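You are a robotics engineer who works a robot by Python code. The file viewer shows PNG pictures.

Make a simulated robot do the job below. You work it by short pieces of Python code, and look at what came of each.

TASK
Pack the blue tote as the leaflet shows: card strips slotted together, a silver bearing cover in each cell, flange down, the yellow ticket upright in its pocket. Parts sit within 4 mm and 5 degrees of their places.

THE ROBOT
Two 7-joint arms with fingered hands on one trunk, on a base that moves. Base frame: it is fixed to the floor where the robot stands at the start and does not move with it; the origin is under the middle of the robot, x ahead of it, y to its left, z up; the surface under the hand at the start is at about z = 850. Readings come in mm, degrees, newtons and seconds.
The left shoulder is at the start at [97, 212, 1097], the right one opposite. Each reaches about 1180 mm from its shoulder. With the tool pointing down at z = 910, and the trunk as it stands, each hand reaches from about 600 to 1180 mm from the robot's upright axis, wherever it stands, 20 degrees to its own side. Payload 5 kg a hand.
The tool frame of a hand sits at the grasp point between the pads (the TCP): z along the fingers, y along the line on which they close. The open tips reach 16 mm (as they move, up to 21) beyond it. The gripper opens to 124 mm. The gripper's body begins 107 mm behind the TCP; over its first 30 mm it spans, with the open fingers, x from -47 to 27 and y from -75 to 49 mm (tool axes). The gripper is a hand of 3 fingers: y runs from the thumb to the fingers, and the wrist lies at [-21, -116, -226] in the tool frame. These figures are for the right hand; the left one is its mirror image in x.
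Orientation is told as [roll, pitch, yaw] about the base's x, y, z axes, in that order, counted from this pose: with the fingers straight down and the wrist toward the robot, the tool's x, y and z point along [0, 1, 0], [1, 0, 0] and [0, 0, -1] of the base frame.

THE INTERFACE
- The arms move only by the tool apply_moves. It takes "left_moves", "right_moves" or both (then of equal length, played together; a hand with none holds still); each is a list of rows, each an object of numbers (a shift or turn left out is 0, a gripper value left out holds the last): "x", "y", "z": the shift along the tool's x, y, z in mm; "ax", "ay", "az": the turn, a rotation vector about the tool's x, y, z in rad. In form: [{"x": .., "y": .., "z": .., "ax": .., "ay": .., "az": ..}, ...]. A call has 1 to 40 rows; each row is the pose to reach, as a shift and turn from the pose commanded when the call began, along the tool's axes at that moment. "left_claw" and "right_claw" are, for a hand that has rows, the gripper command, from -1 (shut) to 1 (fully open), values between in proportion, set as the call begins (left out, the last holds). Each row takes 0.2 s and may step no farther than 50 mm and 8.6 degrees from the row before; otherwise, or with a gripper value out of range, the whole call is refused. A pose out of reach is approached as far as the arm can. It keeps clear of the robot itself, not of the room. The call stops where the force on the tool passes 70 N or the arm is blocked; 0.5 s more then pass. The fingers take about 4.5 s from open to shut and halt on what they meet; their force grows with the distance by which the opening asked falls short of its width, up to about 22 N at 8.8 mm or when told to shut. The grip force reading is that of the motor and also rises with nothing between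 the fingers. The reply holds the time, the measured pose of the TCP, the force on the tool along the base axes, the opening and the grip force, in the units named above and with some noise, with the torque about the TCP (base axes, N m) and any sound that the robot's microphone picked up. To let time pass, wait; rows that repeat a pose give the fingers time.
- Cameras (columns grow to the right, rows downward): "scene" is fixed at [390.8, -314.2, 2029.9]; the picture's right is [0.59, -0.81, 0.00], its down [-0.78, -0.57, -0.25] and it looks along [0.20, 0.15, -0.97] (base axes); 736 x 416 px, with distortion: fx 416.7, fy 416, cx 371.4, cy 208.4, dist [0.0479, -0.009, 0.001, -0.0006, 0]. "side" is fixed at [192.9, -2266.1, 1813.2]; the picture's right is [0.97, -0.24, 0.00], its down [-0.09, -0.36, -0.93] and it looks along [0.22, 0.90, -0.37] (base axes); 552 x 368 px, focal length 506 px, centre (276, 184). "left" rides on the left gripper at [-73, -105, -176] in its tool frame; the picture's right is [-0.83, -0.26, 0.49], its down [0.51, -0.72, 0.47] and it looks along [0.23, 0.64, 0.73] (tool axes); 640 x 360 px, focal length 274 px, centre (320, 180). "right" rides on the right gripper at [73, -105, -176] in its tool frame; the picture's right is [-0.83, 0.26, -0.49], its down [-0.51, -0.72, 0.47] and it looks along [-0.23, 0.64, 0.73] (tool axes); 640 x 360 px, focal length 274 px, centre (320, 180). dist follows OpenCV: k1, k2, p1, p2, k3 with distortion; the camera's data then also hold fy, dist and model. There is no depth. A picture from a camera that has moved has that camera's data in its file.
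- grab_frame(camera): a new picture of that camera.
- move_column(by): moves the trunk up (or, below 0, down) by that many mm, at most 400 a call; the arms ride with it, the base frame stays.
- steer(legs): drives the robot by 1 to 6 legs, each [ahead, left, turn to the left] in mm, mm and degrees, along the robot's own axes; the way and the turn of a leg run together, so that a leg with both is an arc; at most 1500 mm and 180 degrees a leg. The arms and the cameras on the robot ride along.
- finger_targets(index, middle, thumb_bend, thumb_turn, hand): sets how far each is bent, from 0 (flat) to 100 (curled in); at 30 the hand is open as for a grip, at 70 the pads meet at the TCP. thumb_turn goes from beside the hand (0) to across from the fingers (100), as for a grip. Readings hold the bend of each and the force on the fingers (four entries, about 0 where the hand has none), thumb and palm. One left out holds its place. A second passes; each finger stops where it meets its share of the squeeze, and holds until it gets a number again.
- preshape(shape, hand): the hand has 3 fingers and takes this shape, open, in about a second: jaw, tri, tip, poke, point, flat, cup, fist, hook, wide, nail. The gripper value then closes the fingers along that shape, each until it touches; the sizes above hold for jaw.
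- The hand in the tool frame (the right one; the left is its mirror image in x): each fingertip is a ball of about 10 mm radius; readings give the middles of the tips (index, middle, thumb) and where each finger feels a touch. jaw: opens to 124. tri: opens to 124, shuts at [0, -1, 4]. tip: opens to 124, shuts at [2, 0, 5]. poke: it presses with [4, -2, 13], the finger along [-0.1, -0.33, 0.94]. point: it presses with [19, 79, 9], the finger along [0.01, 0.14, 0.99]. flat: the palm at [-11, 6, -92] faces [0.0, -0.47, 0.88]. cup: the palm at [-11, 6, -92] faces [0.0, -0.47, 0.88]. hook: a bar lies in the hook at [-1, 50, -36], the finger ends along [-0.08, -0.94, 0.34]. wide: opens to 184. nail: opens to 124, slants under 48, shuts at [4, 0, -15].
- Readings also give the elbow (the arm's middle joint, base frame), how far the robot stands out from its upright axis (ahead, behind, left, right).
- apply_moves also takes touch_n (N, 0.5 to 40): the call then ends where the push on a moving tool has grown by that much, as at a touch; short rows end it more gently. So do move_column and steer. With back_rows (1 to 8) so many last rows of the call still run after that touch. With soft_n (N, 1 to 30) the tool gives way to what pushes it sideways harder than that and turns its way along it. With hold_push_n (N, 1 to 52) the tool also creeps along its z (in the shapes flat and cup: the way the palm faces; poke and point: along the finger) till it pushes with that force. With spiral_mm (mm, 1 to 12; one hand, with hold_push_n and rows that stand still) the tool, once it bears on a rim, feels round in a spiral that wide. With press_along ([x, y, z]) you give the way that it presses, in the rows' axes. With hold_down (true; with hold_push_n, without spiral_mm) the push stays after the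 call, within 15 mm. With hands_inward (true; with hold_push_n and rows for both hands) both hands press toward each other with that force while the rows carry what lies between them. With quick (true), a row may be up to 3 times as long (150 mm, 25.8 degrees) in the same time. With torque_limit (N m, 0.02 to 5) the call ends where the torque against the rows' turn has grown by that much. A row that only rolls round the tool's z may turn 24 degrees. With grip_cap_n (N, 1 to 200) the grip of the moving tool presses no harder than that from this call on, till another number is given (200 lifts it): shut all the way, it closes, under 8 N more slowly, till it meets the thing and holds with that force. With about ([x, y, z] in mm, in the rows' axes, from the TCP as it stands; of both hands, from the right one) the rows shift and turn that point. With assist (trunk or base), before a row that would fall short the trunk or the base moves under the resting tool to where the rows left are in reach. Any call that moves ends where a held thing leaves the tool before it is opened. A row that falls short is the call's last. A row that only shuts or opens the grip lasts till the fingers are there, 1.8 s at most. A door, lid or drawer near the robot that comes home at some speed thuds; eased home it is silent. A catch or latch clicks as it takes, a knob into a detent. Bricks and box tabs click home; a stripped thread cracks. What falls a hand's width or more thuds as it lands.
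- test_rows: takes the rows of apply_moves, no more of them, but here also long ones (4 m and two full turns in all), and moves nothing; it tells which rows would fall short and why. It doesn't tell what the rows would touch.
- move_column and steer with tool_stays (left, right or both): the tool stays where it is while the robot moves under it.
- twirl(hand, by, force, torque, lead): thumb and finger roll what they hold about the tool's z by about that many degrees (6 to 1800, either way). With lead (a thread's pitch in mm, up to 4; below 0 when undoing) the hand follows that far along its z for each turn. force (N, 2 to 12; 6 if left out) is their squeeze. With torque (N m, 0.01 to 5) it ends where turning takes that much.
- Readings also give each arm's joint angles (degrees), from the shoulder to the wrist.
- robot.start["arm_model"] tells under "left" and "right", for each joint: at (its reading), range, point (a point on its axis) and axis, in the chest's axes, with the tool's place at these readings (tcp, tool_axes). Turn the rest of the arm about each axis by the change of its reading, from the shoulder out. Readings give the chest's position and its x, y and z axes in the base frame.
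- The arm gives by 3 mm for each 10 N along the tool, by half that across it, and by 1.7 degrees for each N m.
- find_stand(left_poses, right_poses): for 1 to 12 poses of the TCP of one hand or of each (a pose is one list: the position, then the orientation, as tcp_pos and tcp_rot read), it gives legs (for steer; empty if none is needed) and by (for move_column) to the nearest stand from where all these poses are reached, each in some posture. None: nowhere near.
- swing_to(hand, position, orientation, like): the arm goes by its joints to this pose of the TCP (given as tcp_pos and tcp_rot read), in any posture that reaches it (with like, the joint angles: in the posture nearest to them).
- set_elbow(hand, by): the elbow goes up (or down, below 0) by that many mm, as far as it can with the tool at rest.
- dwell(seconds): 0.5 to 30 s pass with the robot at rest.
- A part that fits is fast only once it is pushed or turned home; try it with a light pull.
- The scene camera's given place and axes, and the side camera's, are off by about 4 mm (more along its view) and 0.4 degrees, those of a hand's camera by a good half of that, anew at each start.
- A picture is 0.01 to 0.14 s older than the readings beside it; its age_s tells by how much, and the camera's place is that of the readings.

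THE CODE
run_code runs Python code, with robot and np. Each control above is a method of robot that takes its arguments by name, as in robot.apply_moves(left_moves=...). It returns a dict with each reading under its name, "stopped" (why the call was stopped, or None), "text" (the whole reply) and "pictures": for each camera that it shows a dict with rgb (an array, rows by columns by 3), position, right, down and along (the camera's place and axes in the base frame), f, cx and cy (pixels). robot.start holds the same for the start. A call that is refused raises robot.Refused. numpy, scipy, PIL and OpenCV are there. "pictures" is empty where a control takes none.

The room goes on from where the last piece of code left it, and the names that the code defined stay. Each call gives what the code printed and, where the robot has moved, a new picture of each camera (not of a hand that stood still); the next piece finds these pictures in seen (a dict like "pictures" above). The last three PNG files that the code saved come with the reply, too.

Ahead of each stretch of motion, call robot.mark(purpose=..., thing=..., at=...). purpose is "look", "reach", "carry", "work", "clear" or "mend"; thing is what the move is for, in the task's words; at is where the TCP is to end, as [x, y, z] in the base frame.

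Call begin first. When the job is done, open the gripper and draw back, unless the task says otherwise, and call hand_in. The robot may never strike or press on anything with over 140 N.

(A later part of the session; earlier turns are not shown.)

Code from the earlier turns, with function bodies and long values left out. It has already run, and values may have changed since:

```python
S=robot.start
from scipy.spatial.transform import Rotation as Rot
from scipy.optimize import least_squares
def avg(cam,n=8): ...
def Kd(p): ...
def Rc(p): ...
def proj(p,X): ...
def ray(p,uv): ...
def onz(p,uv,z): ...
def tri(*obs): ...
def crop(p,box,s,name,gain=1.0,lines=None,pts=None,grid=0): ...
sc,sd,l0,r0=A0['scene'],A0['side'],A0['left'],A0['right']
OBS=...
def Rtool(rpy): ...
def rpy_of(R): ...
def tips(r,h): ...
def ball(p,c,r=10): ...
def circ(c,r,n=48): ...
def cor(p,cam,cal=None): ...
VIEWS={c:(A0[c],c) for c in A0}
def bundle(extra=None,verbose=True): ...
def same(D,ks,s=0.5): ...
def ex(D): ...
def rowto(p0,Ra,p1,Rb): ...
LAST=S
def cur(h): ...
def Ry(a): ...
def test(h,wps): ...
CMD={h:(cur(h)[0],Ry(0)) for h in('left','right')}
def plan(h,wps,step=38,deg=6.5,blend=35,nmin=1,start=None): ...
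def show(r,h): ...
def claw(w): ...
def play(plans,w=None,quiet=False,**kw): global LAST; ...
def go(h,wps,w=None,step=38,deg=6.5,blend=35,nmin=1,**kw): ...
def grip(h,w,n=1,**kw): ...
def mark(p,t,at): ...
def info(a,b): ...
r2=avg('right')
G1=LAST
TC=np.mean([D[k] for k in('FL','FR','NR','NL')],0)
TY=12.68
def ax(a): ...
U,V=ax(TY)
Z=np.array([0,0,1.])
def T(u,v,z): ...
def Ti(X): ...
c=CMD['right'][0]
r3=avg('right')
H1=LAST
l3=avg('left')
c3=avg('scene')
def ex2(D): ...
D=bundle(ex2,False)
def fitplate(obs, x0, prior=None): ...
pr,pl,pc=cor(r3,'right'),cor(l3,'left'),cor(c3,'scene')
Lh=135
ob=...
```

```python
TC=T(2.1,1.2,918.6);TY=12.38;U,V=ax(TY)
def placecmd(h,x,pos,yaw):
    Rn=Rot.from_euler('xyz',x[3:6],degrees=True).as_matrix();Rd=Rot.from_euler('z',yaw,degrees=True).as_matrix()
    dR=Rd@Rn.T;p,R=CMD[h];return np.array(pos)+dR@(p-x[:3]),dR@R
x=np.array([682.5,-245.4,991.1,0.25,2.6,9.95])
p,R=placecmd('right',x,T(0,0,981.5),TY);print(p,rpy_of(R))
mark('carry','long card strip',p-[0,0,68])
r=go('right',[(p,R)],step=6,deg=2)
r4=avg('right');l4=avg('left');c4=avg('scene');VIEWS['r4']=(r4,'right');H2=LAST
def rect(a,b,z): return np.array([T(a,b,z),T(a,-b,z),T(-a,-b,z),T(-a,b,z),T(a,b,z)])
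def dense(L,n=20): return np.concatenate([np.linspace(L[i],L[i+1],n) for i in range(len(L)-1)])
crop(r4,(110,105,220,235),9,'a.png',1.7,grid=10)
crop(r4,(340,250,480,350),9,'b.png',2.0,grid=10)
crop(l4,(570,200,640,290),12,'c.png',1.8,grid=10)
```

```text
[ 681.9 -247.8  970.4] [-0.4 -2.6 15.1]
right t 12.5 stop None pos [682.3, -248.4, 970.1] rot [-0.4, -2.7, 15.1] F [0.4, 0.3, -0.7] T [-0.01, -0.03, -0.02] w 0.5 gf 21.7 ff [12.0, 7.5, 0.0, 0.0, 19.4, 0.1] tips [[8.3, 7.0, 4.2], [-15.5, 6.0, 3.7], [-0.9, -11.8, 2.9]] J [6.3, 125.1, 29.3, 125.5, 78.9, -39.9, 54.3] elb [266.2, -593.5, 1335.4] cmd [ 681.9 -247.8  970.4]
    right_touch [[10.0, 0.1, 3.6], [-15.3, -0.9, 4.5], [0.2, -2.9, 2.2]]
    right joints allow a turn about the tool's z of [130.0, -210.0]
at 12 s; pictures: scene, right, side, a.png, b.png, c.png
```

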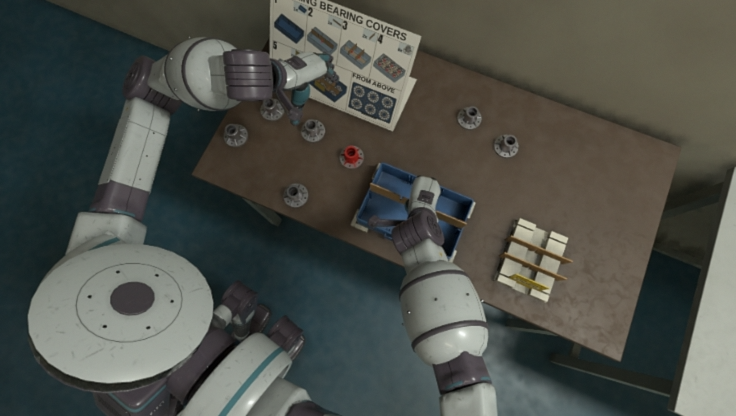

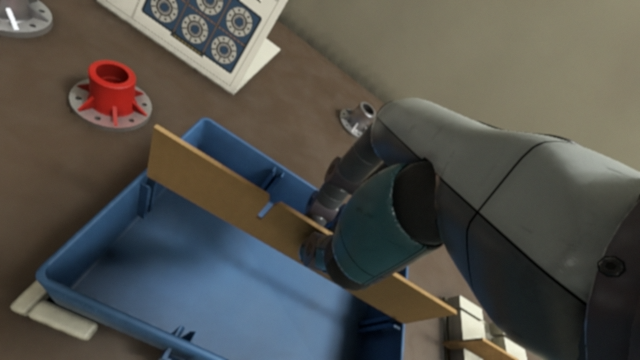

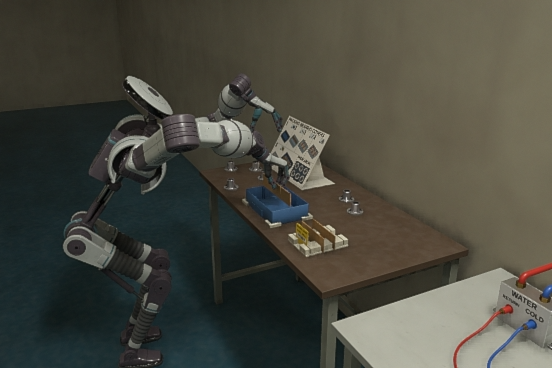

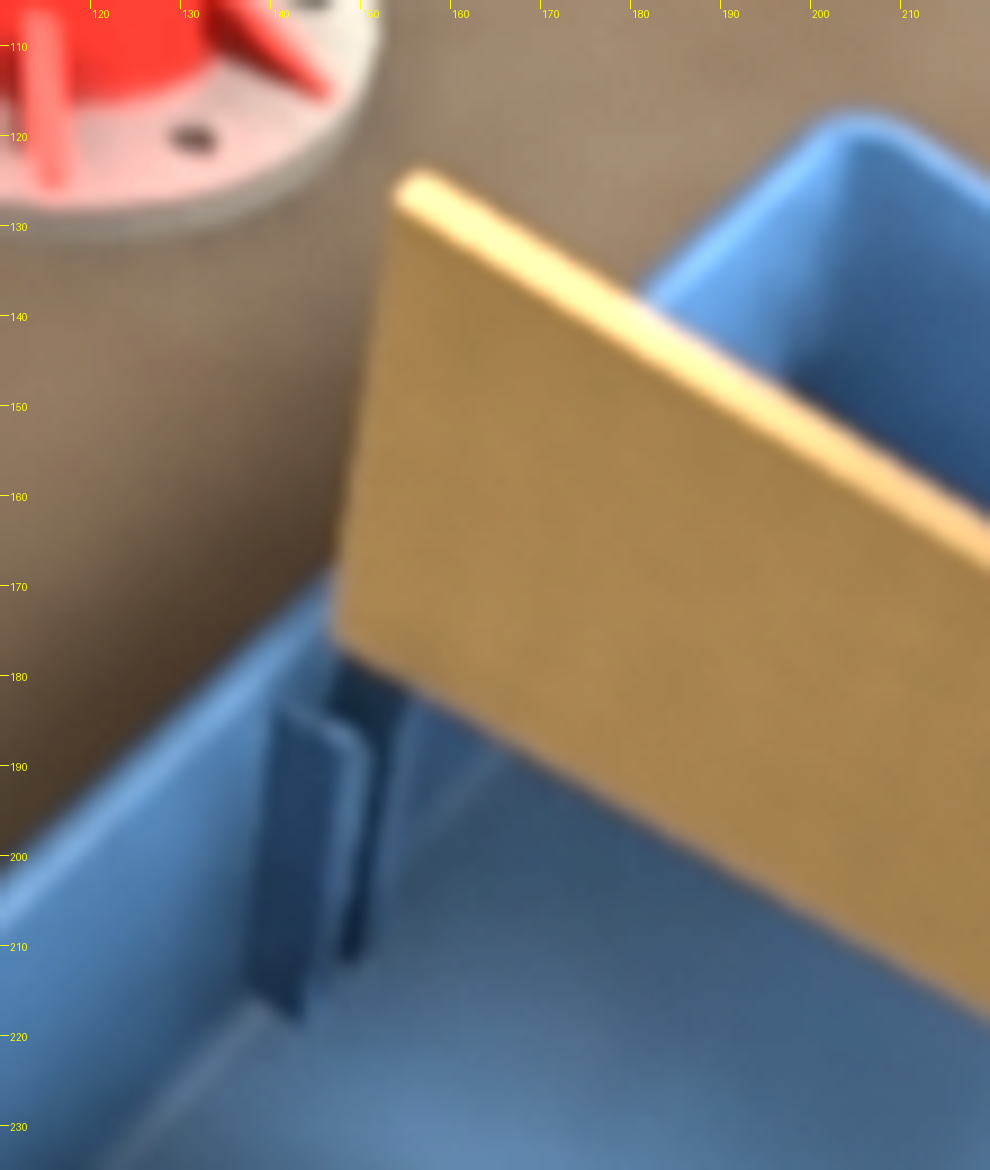

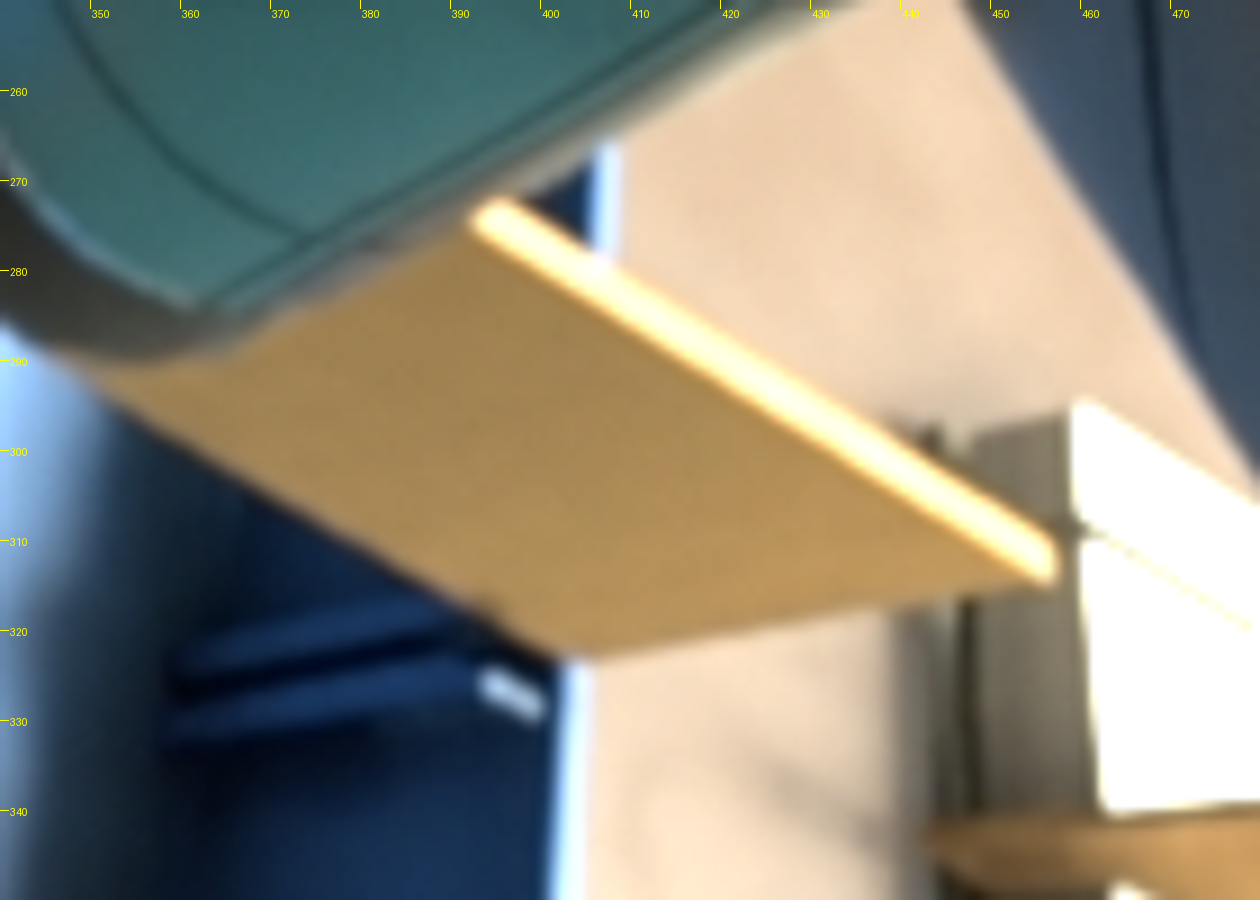

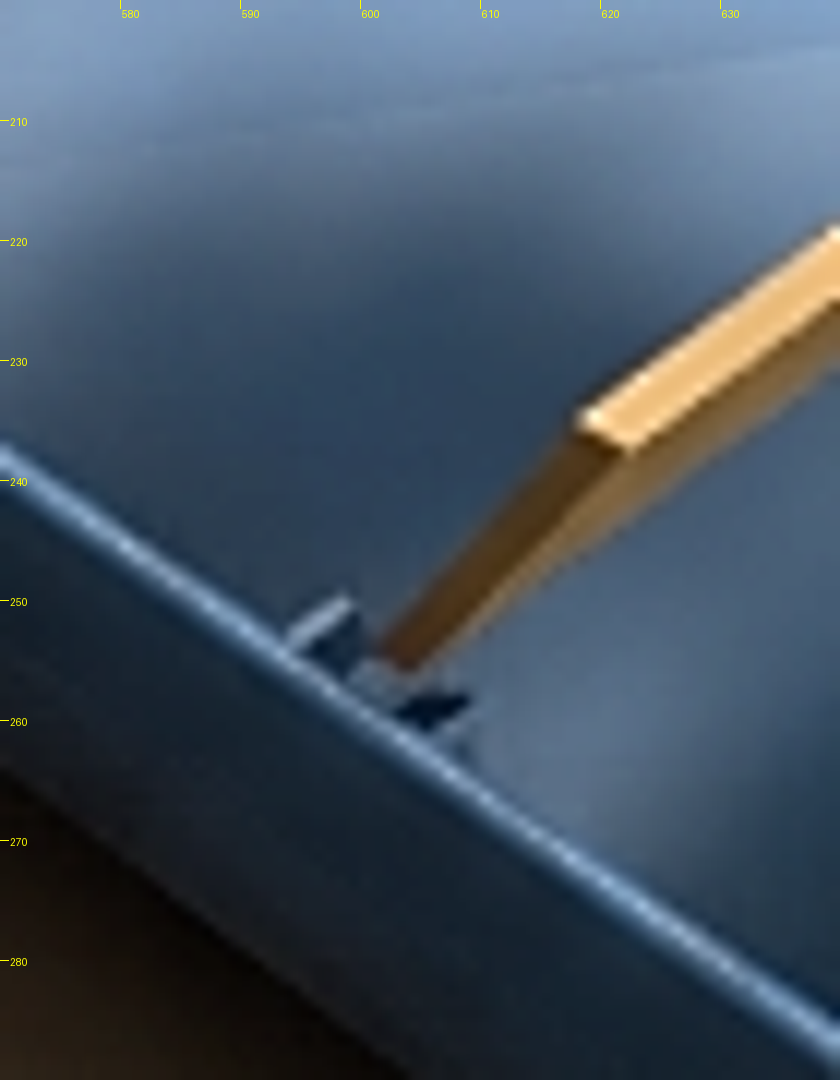

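```python
pr,pl=cor(r4,'right'),cor(l4,'left')
ob=[(pr,(0,Lh,0),(155.4,125.0)),(pr,(0,-Lh,0),(457.2,312.8)),(pr,(-2,Lh,-60),(146.3,176)),(pr,(-2,-Lh,-60),(404.0,323.9)),
(pl,(0,Lh,0),(620.2,236.2)),(pl,(0,Lh,-60),(602.4,255.0))]
x,W=fitplate(ob,[680,-247,990,0,0,10]);print(np.round(x,2).tolist(),Ti(W([(0,0,0),(0,Lh,-60),(0,-Lh,-60)])))
print('left inner rim',Ti(onz(pl,(600,258.1),918.6)),'outer (r4)',Ti(onz(pr,(130,182.5),918.4)))
print('right inner',Ti(onz(pr,(401.9,326),918.6)),'outer',Ti(onz(pr,(405.8,326),918.4)))
print('ribs L',Ti(onz(pl,(596.5,251.7),913.2)),Ti(onz(pl,(607.5,260.5),913.2)),'r4',Ti(onz(pr,(145.5,184.8),913.2)),Ti(onz(pr,(140.7,182.4),913.2)))
print('rib Rn',Ti(onz(pr,(396.8,327.2),913.2)),Ti(onz(pr,(400.3,329),913.2)), 'floor slot',Ti(onz(pr,(359,326.8),854)))
```

```text
res px [ 0.3 -0.1 -0.7 -0.5  1.  -0.7  0.7  0.7  0.2  1.3  0.   0.8]
sd [0.29, 0.22, 0.35, 0.14, 0.37, 0.1]
[680.79, -245.61, 981.09, -0.34, -0.33, 11.89] [[  -1.4    0.6  981.1]
 [   0.1  135.2  920.3]
 [  -2.2 -134.7  921.9]]
left inner rim [ -0.1 137.9 918.6] outer (r4) [-13.2 140.7 918.4]
right inner [  -5.3 -134.3  918.6] outer [  -3.1 -139.5  918.4]
ribs L [  6.  132.6 913.2] [ -4.9 133.6 913.2] r4 [ -6.1 133.1 913.2] [ -6.3 137.  913.2]
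rib Rn [  -6.4 -132.8  913.2] [  -6.2 -137.4  913.2] floor slot [   0.3 -129.2  854. ]
at 12 s; pictures: none, as the robot has not moved
```

```python
x[3]=-0.2;x[4]=-0.2
p1,R=placecmd('right',x,T(-0.9,1.2,979.5),12.2)
p2=p1-[0,0,12];p3=p1-[0,0,67]
mark('carry','long card strip',p3)
pl_=[(p1,R)]+[(p1-[0,0,d],R) for d in (3,6,9,12,16,20,25,30,35,40,45,50,55,59,62,64,65.5,67)]
r=play({'right':pl_},touch_n=4)
print(p3)
```

```text
right t 15.4 stop stopped in row 12 (right hand): the force on the tool changed by as much as was asked; the commanded pose now lies on the row's line, as far along as the tool got pos [681.8, -247.9, 932.7] rot [0.2, -2.5, 15.2] F [-0.1, -1.8, 3.0] T [0.19, 0.08, 0.0] w 1.4 gf 22.0 ff [13.5, 6.9, 0.0, 0.0, 20.6, 0.0] tips [[8.8, 6.1, 4.2], [-15.1, 6.1, 4.4], [-0.9, -11.8, 2.9]] J [2.5, 124.8, 28.6, 126.0, 73.1, -37.9, 58.2] elb [281.6, -594.3, 1317.2] cmd [ 681.8 -247.9  932.7]
    right_touch [[8.6, -0.4, 3.1], [-15.4, -1.3, 3.3], [-0.2, -2.9, 3.3]]
    right joints allow a turn about the tool's z of [130.0, -210.0]
    stopped in row 12 (right hand) the force on the tool changed by as much as was asked; the commanded pose now lies on the row's line, as far along as the tool got
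[ 682.2 -247.1  901.8]
at 15 s; pictures: scene, right, side
```

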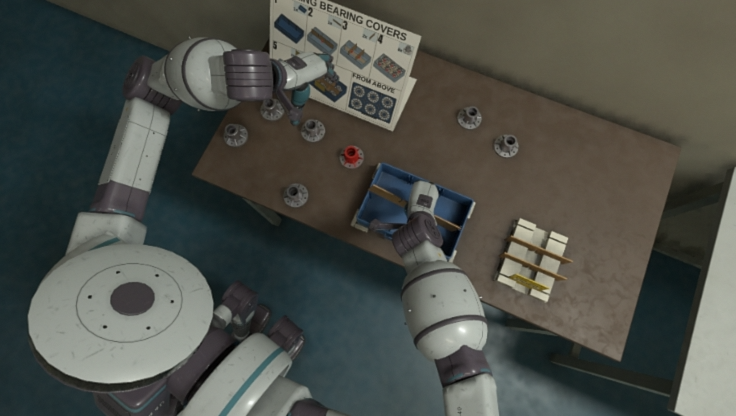

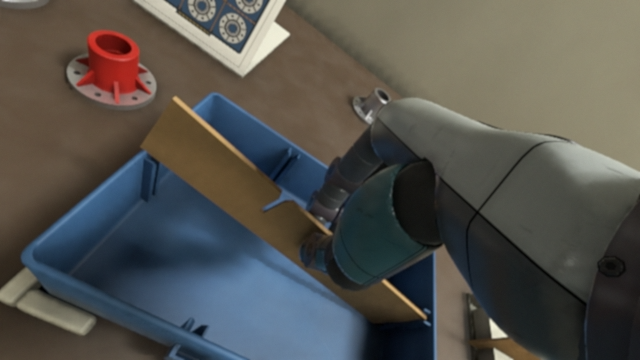

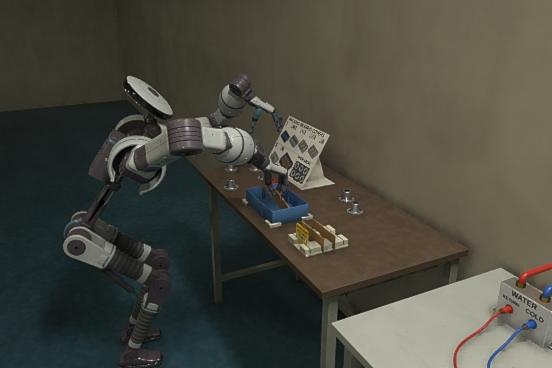

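```python
r5=avg('right');l5=avg('left');c5=avg('scene');H3=LAST
crop(r5,(110,80,230,215),8,'a.png',1.7,grid=10)
crop(r5,(330,250,470,360),9,'b.png',2.4,grid=10)
crop(l5,(560,190,640,290),11,'c.png',1.8,grid=10)
```

```text
at 15 s; pictures: a.png, b.png, c.png
```

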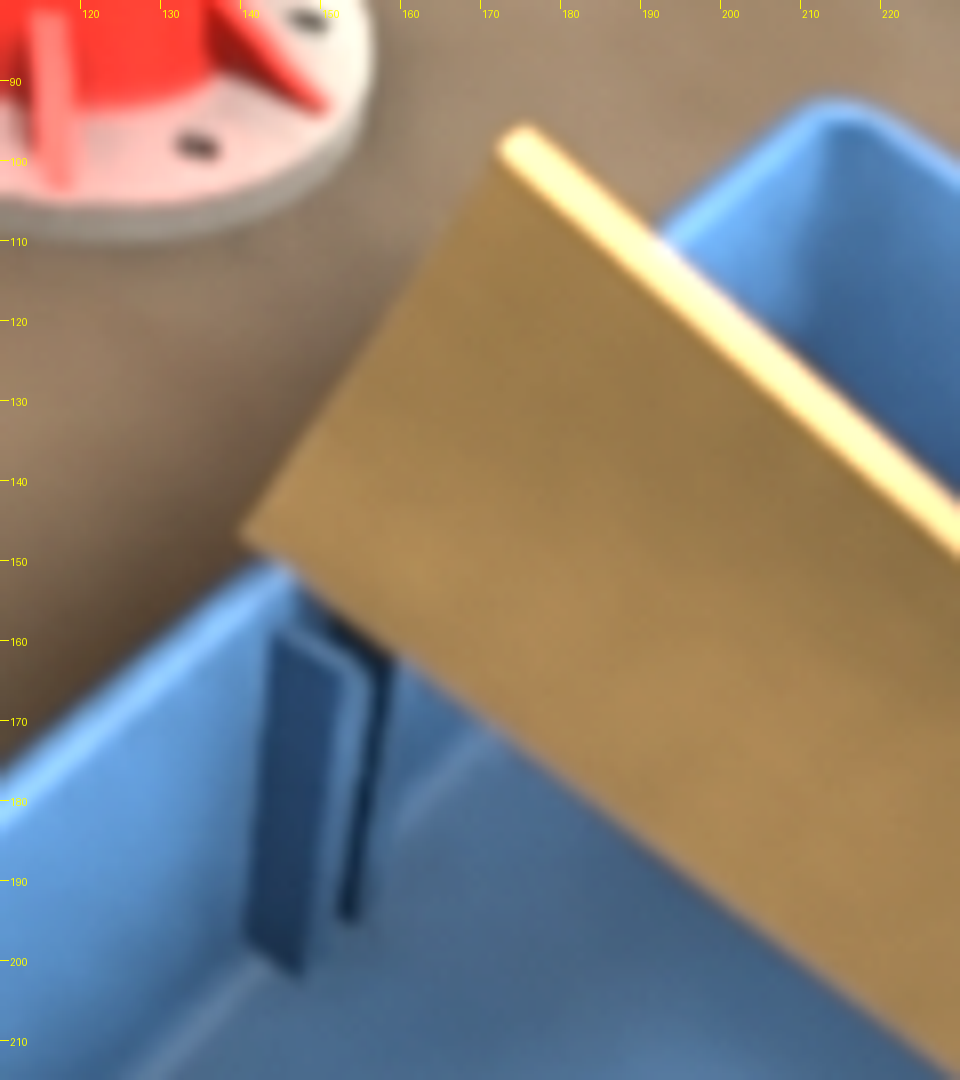

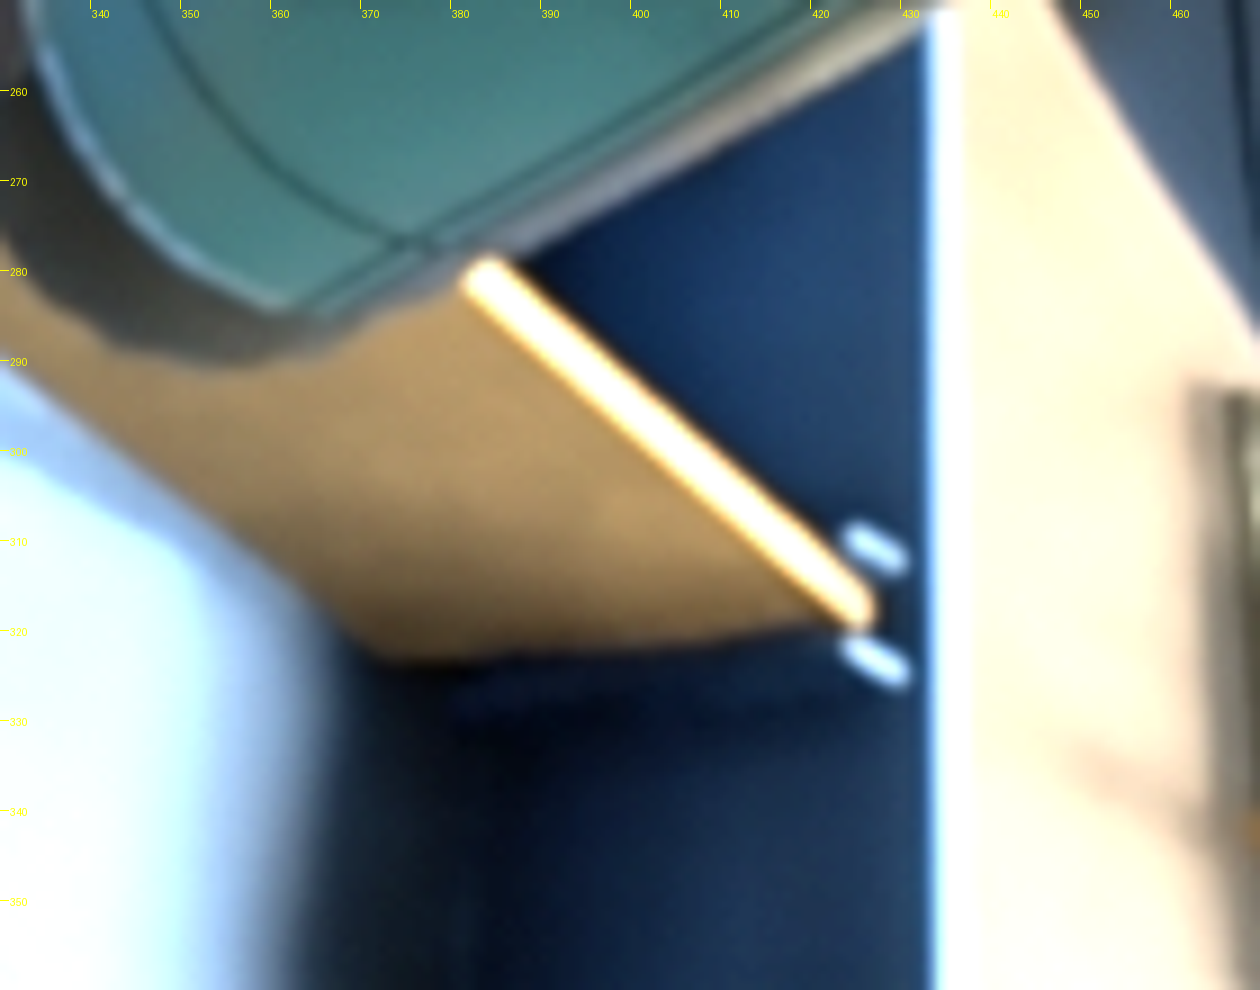

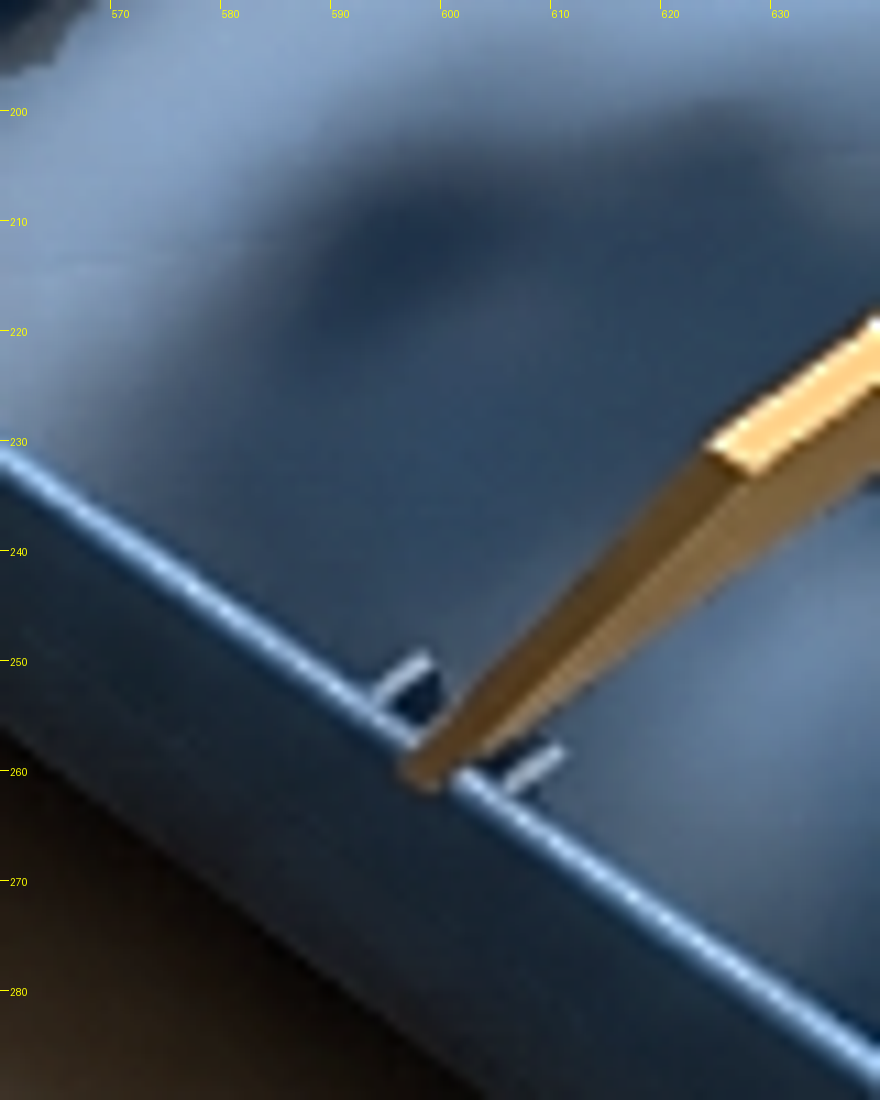

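```python
x4=x.copy()
pr,pl=cor(r5,'right'),cor(l5,'left')
ob=[(pr,(0,Lh,0),(174.0,96.6)),(pr,(0,-Lh,0),(426.3,318.8)),(pr,(-2,Lh,-60),(139.3,146.8)),(pr,(-2,-Lh,-60),(372.5,324)),
(pl,(0,Lh,0),(626.2,231.9)),(pl,(0,Lh,-60),(597.7,261.0))]
x,W=fitplate(ob,[680,-247,950,14,0,10]);print(np.round(x,2).tolist(),Ti(W([(0,0,0),(0,Lh,-60),(0,-Lh,-60),(0,-Lh,0),(0,0,-14)])))
print('tcp',Ti(cur('right')[0]), 'before',Ti(H2['right_tcp_pos']))
print('left rim hl',Ti(onz(pl,(590,252.3),918.6)),'r5 hl',Ti(onz(pr,(130,163.8),918.4)),'outer',Ti(onz(pr,(130,160),918.4)))
print('right inner',Ti(onz(pr,(433.3,318),918.6)),'outer',Ti(onz(pr,(437.5,318),918.4)))
print('ribs L',Ti(onz(pl,(596.5,251.7),913.2)),Ti(onz(pl,(608.5,260),913.2)),'r5',Ti(onz(pr,(150,161),913.2)),Ti(onz(pr,(144.5,157.9),913.2)))
print('rib R',Ti(onz(pr,(427.3,323.3),913.2)),Ti(onz(pr,(427.2,310.8),913.2)),Ti(onz(pr,(430.8,325.3),913.2)))
for nm,rr,H in (('r2',r2,G1),('r3',r3,H1),('r4',r4,H2),('r5',r5,H3)):
    R=Rtool(H['right_tcp_rot']);print(nm,R.T@(rr['position']-H['right_tcp_pos']),np.round(Rot.from_matrix(Rc(rr)@R@(Rc(r0)@Rtool(S['right_tcp_rot'])).T).as_rotvec(degrees=True),2).tolist())
crop(c5,(345,155,485,275),9,'b.png',1.5,grid=10)
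crop(r5,(400,290,460,340),18,'a.png',1.0,grid=10)
```

```text
res px [ 0.2 -0.1 -0.5 -0.4  1.5 -0.4  0.3  0.5  0.   1.2  0.2  1.1]
sd [0.27, 0.19, 0.3, 0.11, 0.36, 0.13]
[681.68, -249.62, 942.97, 13.98, 1.57, 12.25] [[  -1.4   -3.5  943. ]
 [  -1.8  142.   917.4]
 [  -4.2 -120.   852.2]
 [  -2.6 -134.5  910.4]
 [  -1.8   -0.1  929.4]]
tcp [ -0.9  -1.9 932.7] before [ -0.5  -2.4 970.1]
left rim hl [  8.2 138.9 918.6] r5 hl [-19.9 137.3 918.4] outer [-17.5 139.2 918.4]
right inner [  -3.3 -135.   918.6] outer [  -0.9 -140.4  918.4]
ribs L [  5.8 132.5 913.2] [ -5.2 132.5 913.2] r5 [ -7.6 132.  913.2] [ -7.7 136.1 913.2]
rib R [  -7.8 -133.4  913.2] [   3.4 -133.2  913.2] [  -7.8 -137.7  913.2]
r2 [  73.3 -104.2 -176.6] [-0.14, -0.14, -0.01]
r3 [  72.1 -103.3 -176. ] [-0.16, -0.08, 0.03]
r4 [  73.  -104.8 -175.8] [-0.18, -0.07, -0.04]
r5 [  72.  -104.9 -176.1] [-0.18, -0.03, 0.05]
at 15 s; pictures: b.png, a.png
```

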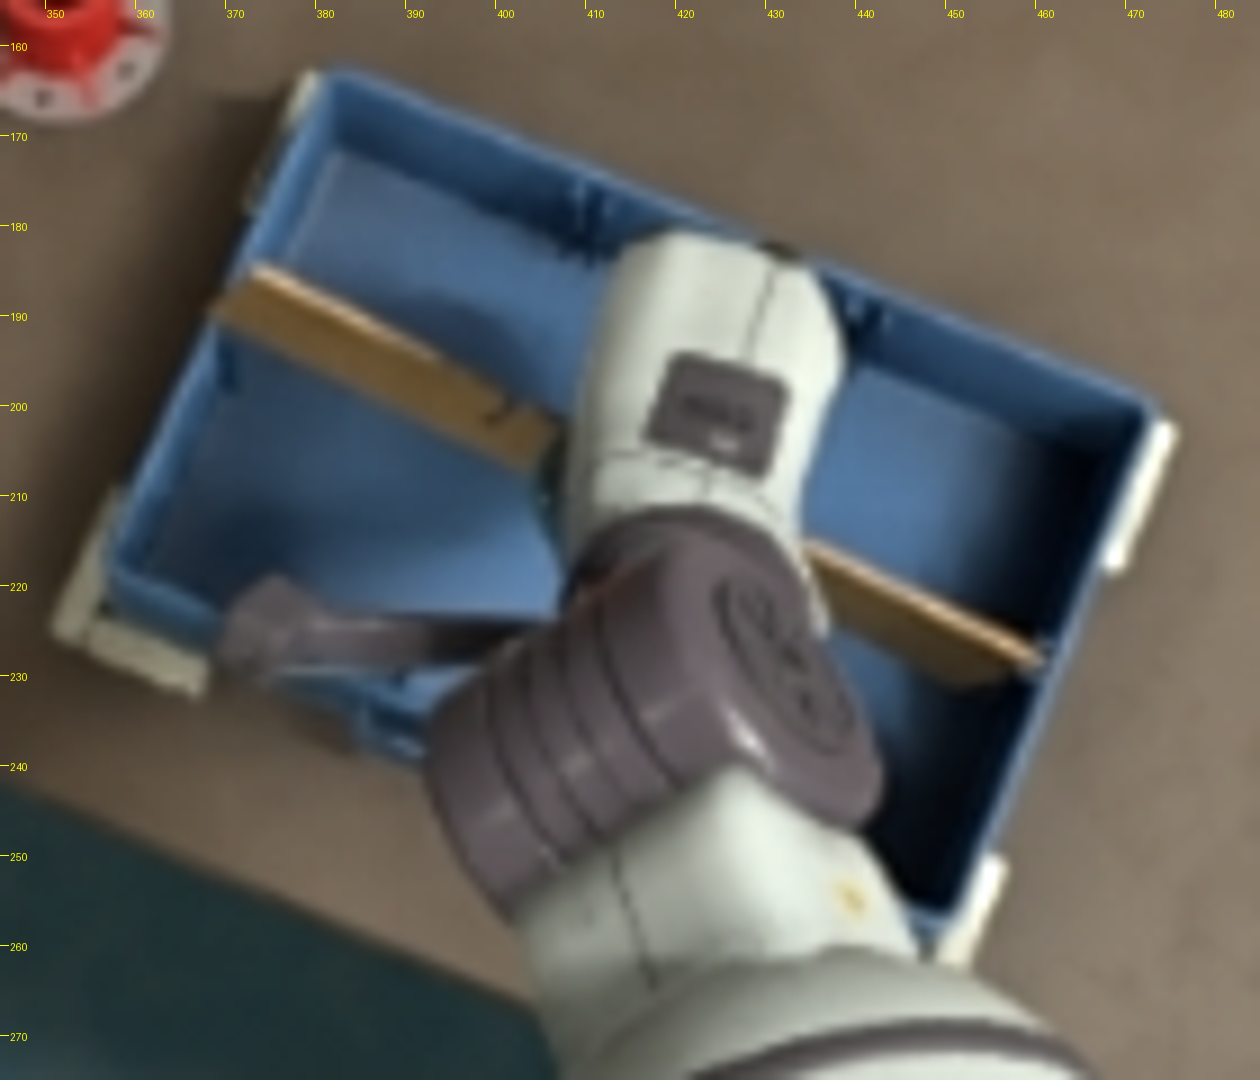

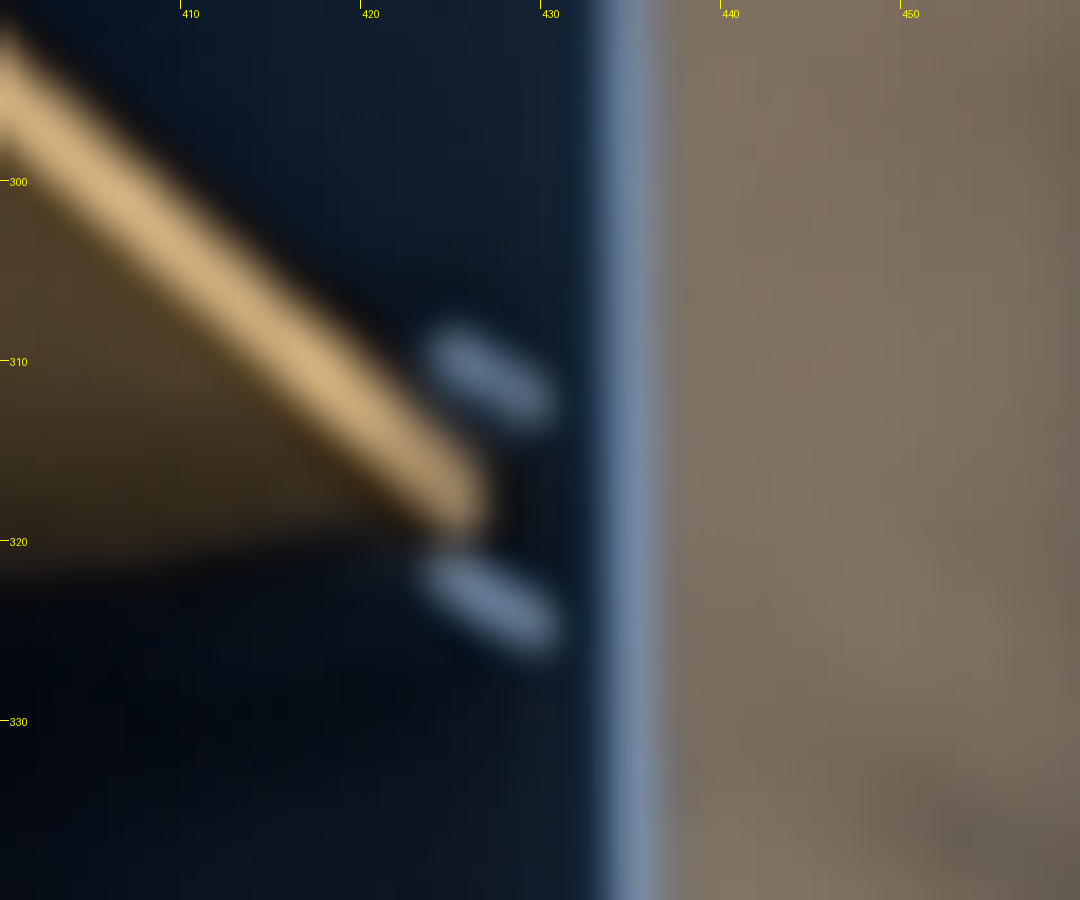

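```python
def sh(p,du,dv,dz=0):
    q=dict(p);q['position']=p['position']+du*U+dv*V+dz*Z;return q
pr,pl=sh(cor(r5,'right'),2.15,0.6),sh(cor(l5,'left'),-0.3,-0.3)
ob=[(pr,(0,Lh,0),(174.0,96.6)),(pr,(0,-Lh,0),(426.3,318.8)),(pr,(-2,Lh,-60),(139.3,146.8)),(pr,(-2,-Lh,-60),(372.5,324)),
(pl,(0,Lh,0),(626.2,231.9)),(pl,(0,Lh,-60),(597.7,261.0))]
x,W=fitplate(ob,[680,-247,950,14,0,10]);print(np.round(x,2).tolist(),Ti(W([(0,0,0),(0,Lh,-60),(0,-Lh,-60),(0,-Lh,0),(0,0,-14)])))
# commanded pose lies on the last row's line
CMD['right']=(np.array([p1[0],p1[1],932.7]),pl_[-1][1])
def posecmd(h,x,Rd,q,X):
    """tool pose that brings plate point q to X with plate rotation Rd"""
    Rn=Rot.from_euler('xyz',x[3:6],degrees=True).as_matrix();dR=Rd@Rn.T;p,R=CMD[h]
    return X-Rd@np.array(q,float)+dR@(p-x[:3]),dR@R
def Rp(th,lean=0,yaw=None): return Rot.from_euler('xyz',[th,lean,TY if yaw is None else yaw],degrees=True).as_matrix()
seq=[]
for th,zc in ((13.7,920),(12.5,921.5),(10.5,921.5),(8.5,921.5),(6.5,921.5),(4.5,921.5),(3,921),(2,919),(1.3,917),(0.8,915)):
    vc=-135.5+270/np.cos(np.radians(th))-(zc-918.6)*np.tan(np.radians(th))
    seq.append(posecmd('right',x,Rp(th,x[4]*max(th/14,0.3)),(0,Lh,-60),T(0,vc,zc)));print(th,vc,Ti(seq[-1][0]),rpy_of(seq[-1][1]))
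print(Ti(CMD['right'][0]))
t=robot.test_rows(right_moves=[rowto(*CMD['right'],p,R) for p,R in seq]);print(t['text'])
if 'every row' in t['text']:
    mark('mend','long card strip',seq[-1][0])
    r=play({'right':seq},touch_n=5)
    r6=avg('right');l6=avg('left');H4=LAST
    crop(r6,(110,80,230,215),8,'a.png',1.7,grid=10)
    crop(r6,(330,250,470,360),9,'b.png',1.6,grid=10)
    crop(l6,(560,190,640,290),11,'c.png',1.8,grid=10)
```

```text
res px [-0.  -0.  -0.3 -0.3  0.3 -0.1  0.3  0.4  0.2  0.  -0.2  0.4]
sd [0.25, 0.17, 0.29, 0.11, 0.3, 0.12]
[682.89, -249.46, 943.87, 14.45, 1.45, 12.69] [[  -0.2   -3.6  943.9]
 [  -1.6  142.1  919.5]
 [  -1.9 -119.4  852.1]
 [  -0.3 -134.3  910.2]
 [  -0.5   -0.1  930.3]]
13.7 142.0654066735828 [  0.5  -1.  935.1] [-0.9 -2.4 15.2]
12.5 140.41255434325296 [  0.5  -2.3 939.6] [-2.1 -2.5 15.2]
10.5 138.56068853874027 [  0.6  -3.4 944.6] [-4.1 -2.6 15.4]
8.5 137.06524661938428 [  0.6  -4.  949.5] [-6.1 -2.7 15.5]
6.5 135.91641456463776 [  0.5  -4.1 954.4] [-8.1 -2.8 15.6]
4.5 135.10665864057148 [  0.4  -3.7 959.3] [-10.2  -2.8  15.7]
3 134.7447547491594 [  0.4  -3.  962.4] [-11.7  -2.8  15.8]
2 134.65060865288518 [  0.5  -2.3 962.8] [-12.7  -2.7  15.9]
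1.3 134.6058224543011 [  0.5  -1.8 962.5] [-13.4  -2.7  15.9]
0.8 134.57658983237857 [  0.5  -1.5 961.7] [-13.9  -2.7  16. ]
[ -0.3  -1.1 932.7]
every row is in reach
right fingertips at the last pose, as now bent (base frame): [[687.0, -238.0, 957.0], [694.0, -261.0, 963.0], [673.0, -251.0, 959.0]]
right t 17.6 stop None pos [683.3, -245.3, 963.5] rot [-13.8, -2.4, 16.0] F [-0.6, -0.4, 0.3] T [0.03, 0.02, 0.04] w 0.6 gf 22.2 ff [10.8, 8.8, 0.0, 0.0, 19.8, 0.1] tips [[8.0, 6.5, 3.8], [-15.1, 6.1, 4.4], [-0.9, -11.8, 2.9]] J [5.2, 132.2, 29.7, 128.4, 67.4, -47.1, 62.5] elb [290.6, -554.4, 1371.3] cmd [ 683.1 -247.2  961.7]
    right_touch [[8.8, 0.4, 4.0], [-14.8, -1.0, 3.2], [-0.3, -4.3, 3.5]]
    right joints allow a turn about the tool's z of [120.0, -200.0]
at 18 s; pictures: scene, right, side, a.png, b.png, c.png
```

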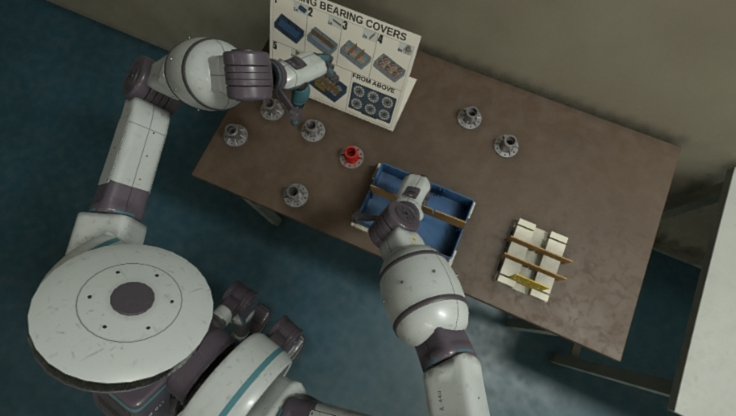

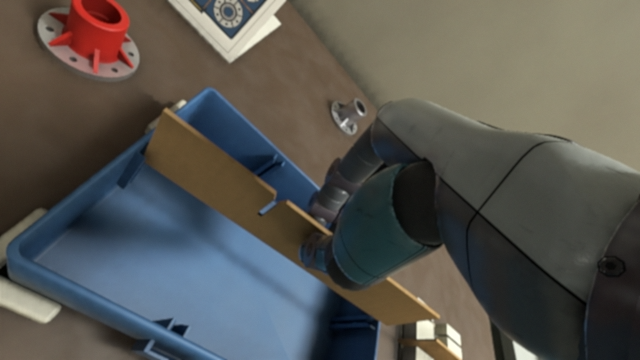

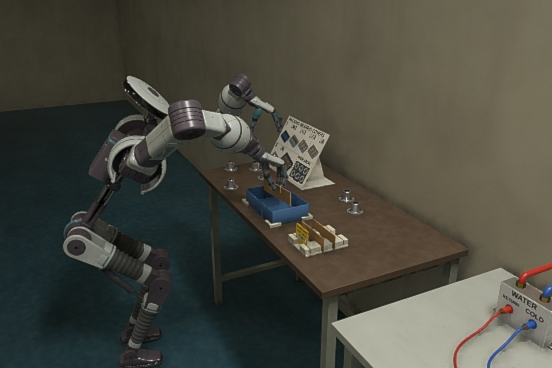

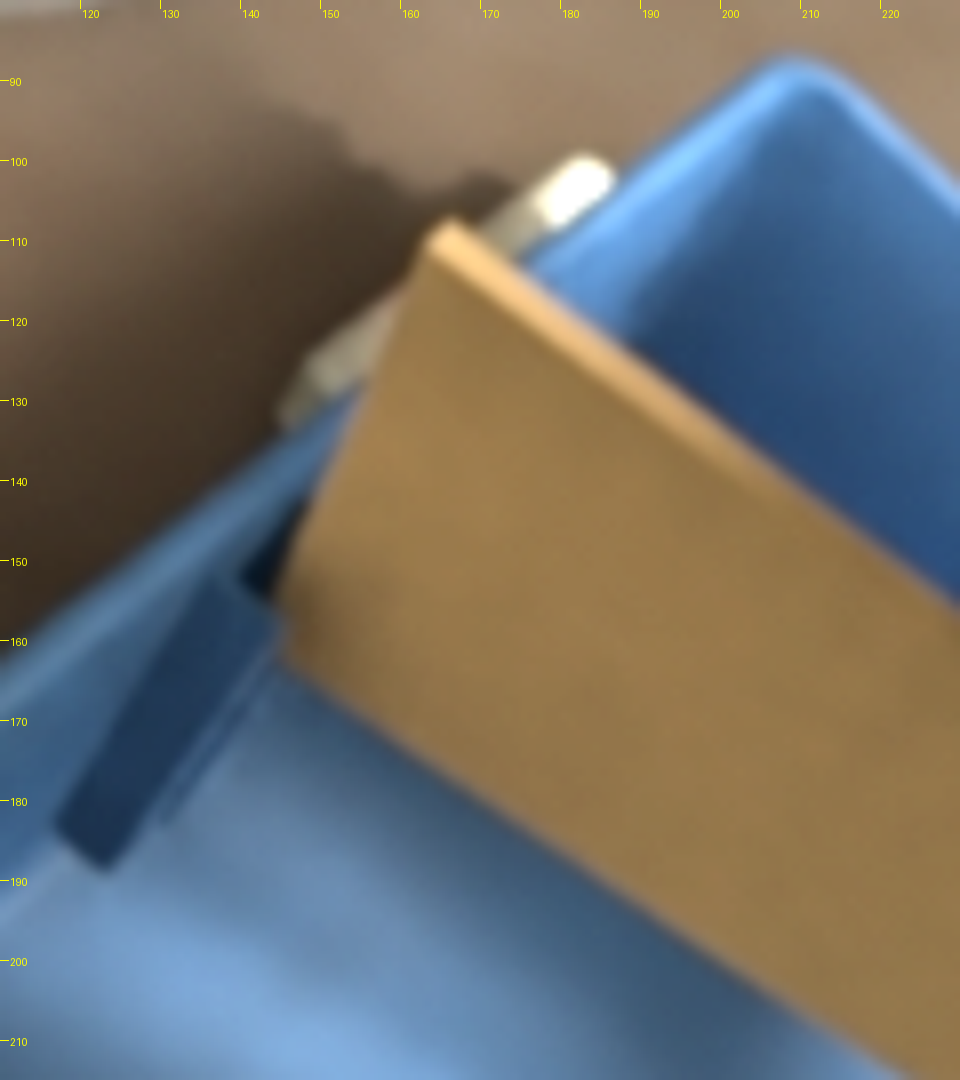

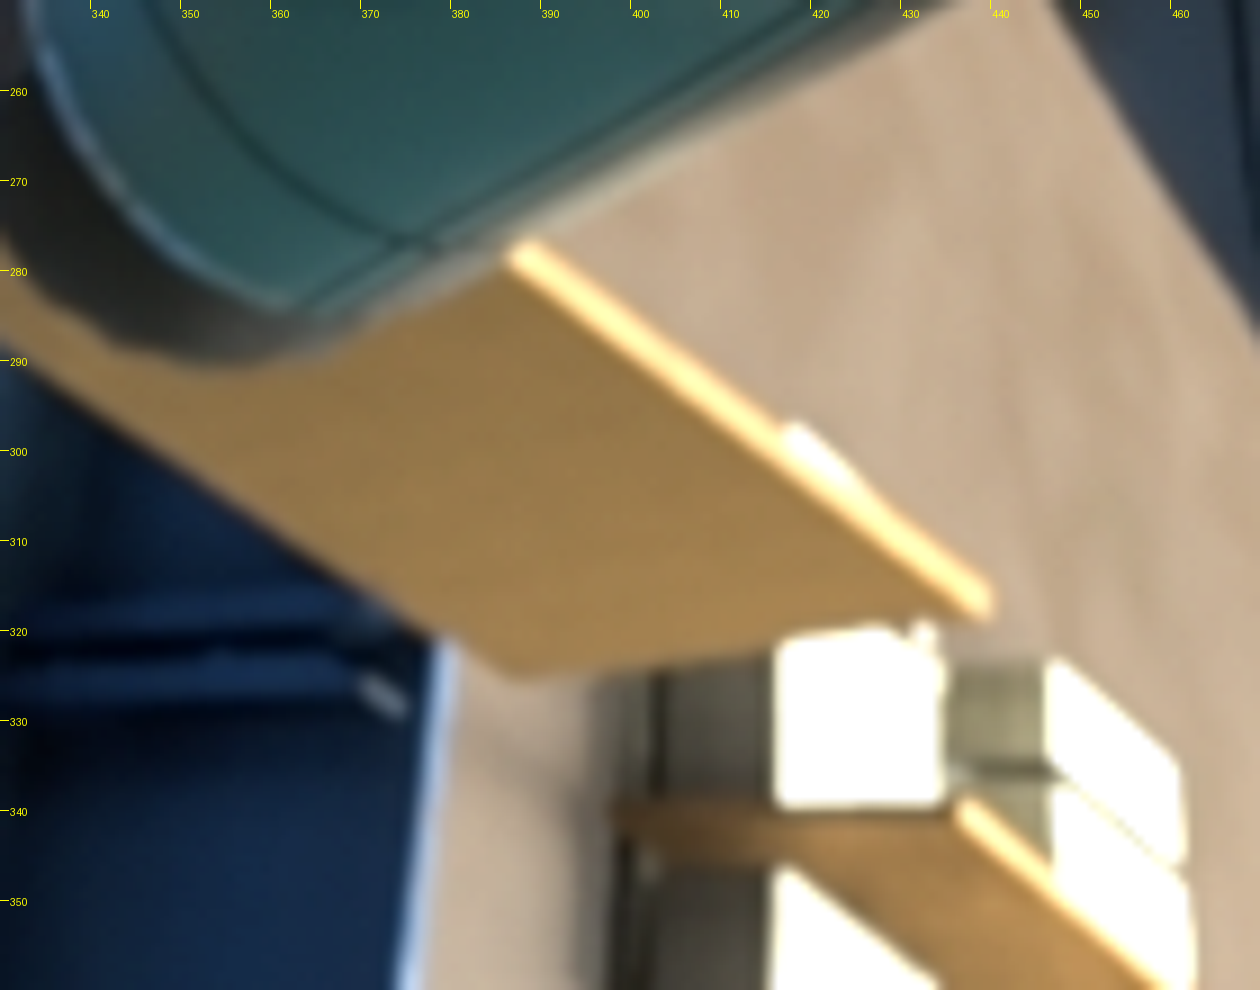

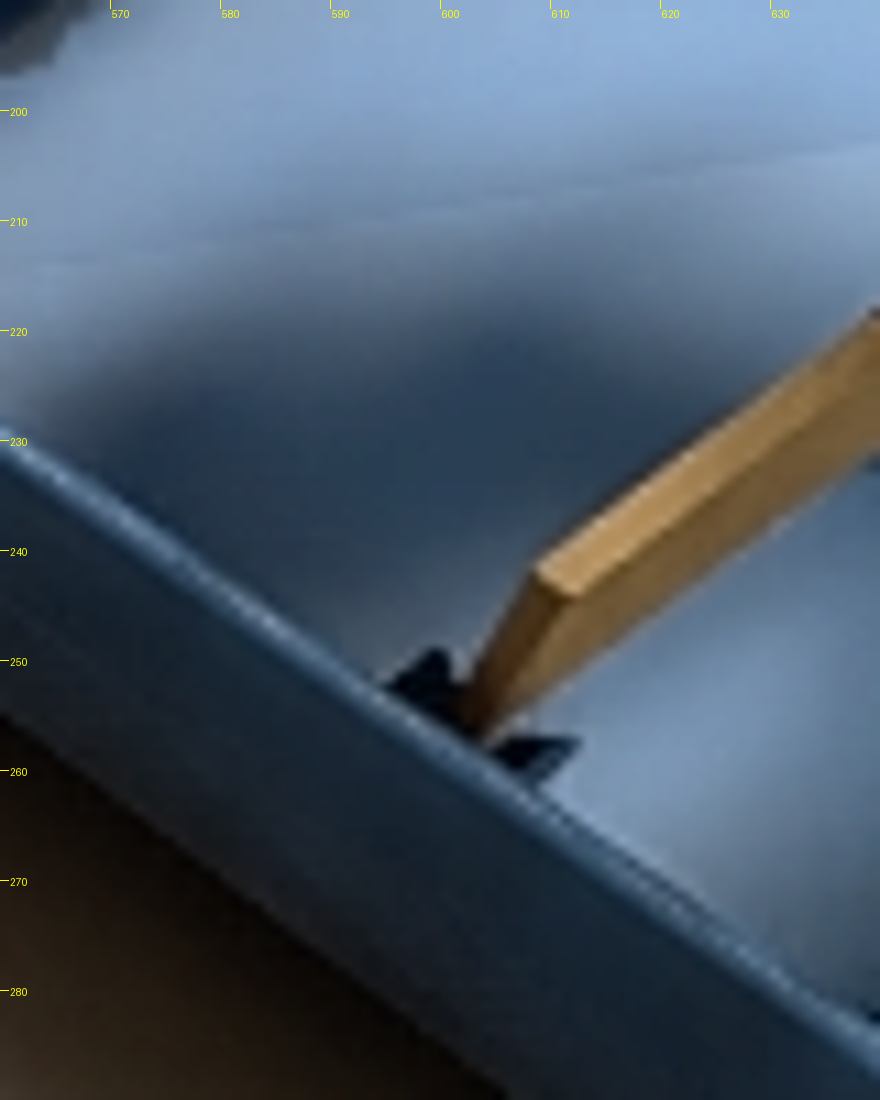

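```python
def reg(p,pts,st=1.2,sr=0.15,verbose=True):
    def mk(d):
        q=dict(p);q['position']=p['position']+d[:3]
        q['right'],q['down'],q['along']=Rc(p)@Rot.from_rotvec(np.radians(d[3:])).as_matrix().T;return q
    X=np.array([T(*a) for a,_ in pts]);uv=np.array([b for _,b in pts])
    s=least_squares(lambda d:np.r_[((proj(mk(d),X)-uv)/0.6).ravel(),d[:3]/st,d[3:]/sr],np.zeros(6),loss='soft_l1',f_scale=2)
    if verbose:print('reg',np.round(s.x,2).tolist(),'res',s.fun[:-6]*0.6)
    return mk(s.x)
pr5=sh(cor(r5,'right'),2.15,0.6)
FLc=Ti(onz(pr5,(213.8,93.8),918.6));print('FL',FLc,Ti(D['FL']))
pr=reg(cor(r6,'right'),[((-5.55,-132.8,913.2),(372.4,327.2)),((-5.5,136.6,913.2),(136.4,150.7)),((-5.5,128.6,913.2),(146,158)),(FLc,(209.5,88.3))])
pl=reg(cor(l6,'left'),[((5.5,128.6,913.2),(599.4,248.6)),((-5.5,128.6,913.2),(612.9,257.5))])
ob=[(pr,(0,Lh,0),(164.5,108.7)),(pr,(0,-Lh,0),(440,317.6)),(pr,(-2,-Lh,-60),(387.2,326.2)),(pr,(-2,Lh,-60),(142.3,160.5)),
(pl,(0,Lh,0),(610.1,243.0)),(pl,(0,Lh,-60),(602.0,256.3))]
x,W=fitplate(ob,[680,-247,970,-4,0,12]);print(np.round(x,2).tolist(),Ti(W([(0,0,0),(0,Lh,-60),(0,-Lh,-60),(0,Lh,0),(0,0,-14)])))
print('tcp',Ti(cur('right')[0]),Ti(CMD['right'][0]))
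print('right inner',Ti(onz(pr,(377.6,326),918.6)),'outer',Ti(onz(pr,(380.6,326),918.4)),'left rim hl',Ti(onz(pl,(590,250.6),918.6)))
```

```text
FL [ 84.1 137.5 918.6] [ 85.5 137.1 918.6]
reg [0.1, 0.57, -0.47, 0.03, 0.03, 0.04] res [-0.1 -0.1 -0.4 -0.3  0.4  0.2 -0.1  0.2]
reg [-0.26, 0.13, -0.18, 0.02, 0.03, -0.01] res [ 0.7  0.4 -0.6 -0.3]
res px [ 0.6  0.2  0.2 -0.4  0.   0.4 -0.  -0.1  0.3  0.5 -1.2  1.1]
sd [0.29, 0.22, 0.31, 0.13, 0.37, 0.1]
[682.04, -243.3, 973.8, -5.86, 0.79, 11.9] [[   0.3    2.6  973.8]
 [   0.4  130.8  900.3]
 [  -1.5 -137.8  927.9]
 [   1.2  136.9  960. ]
 [   0.1    1.2  959.9]]
tcp [  1.1   0.4 963.5] [  0.5  -1.5 961.7]
right inner [  -4.1 -134.3  918.6] outer [  -1.8 -139.4  918.4] left rim hl [  9.  138.  918.6]
at 18 s; pictures: none, as the robot has not moved
```

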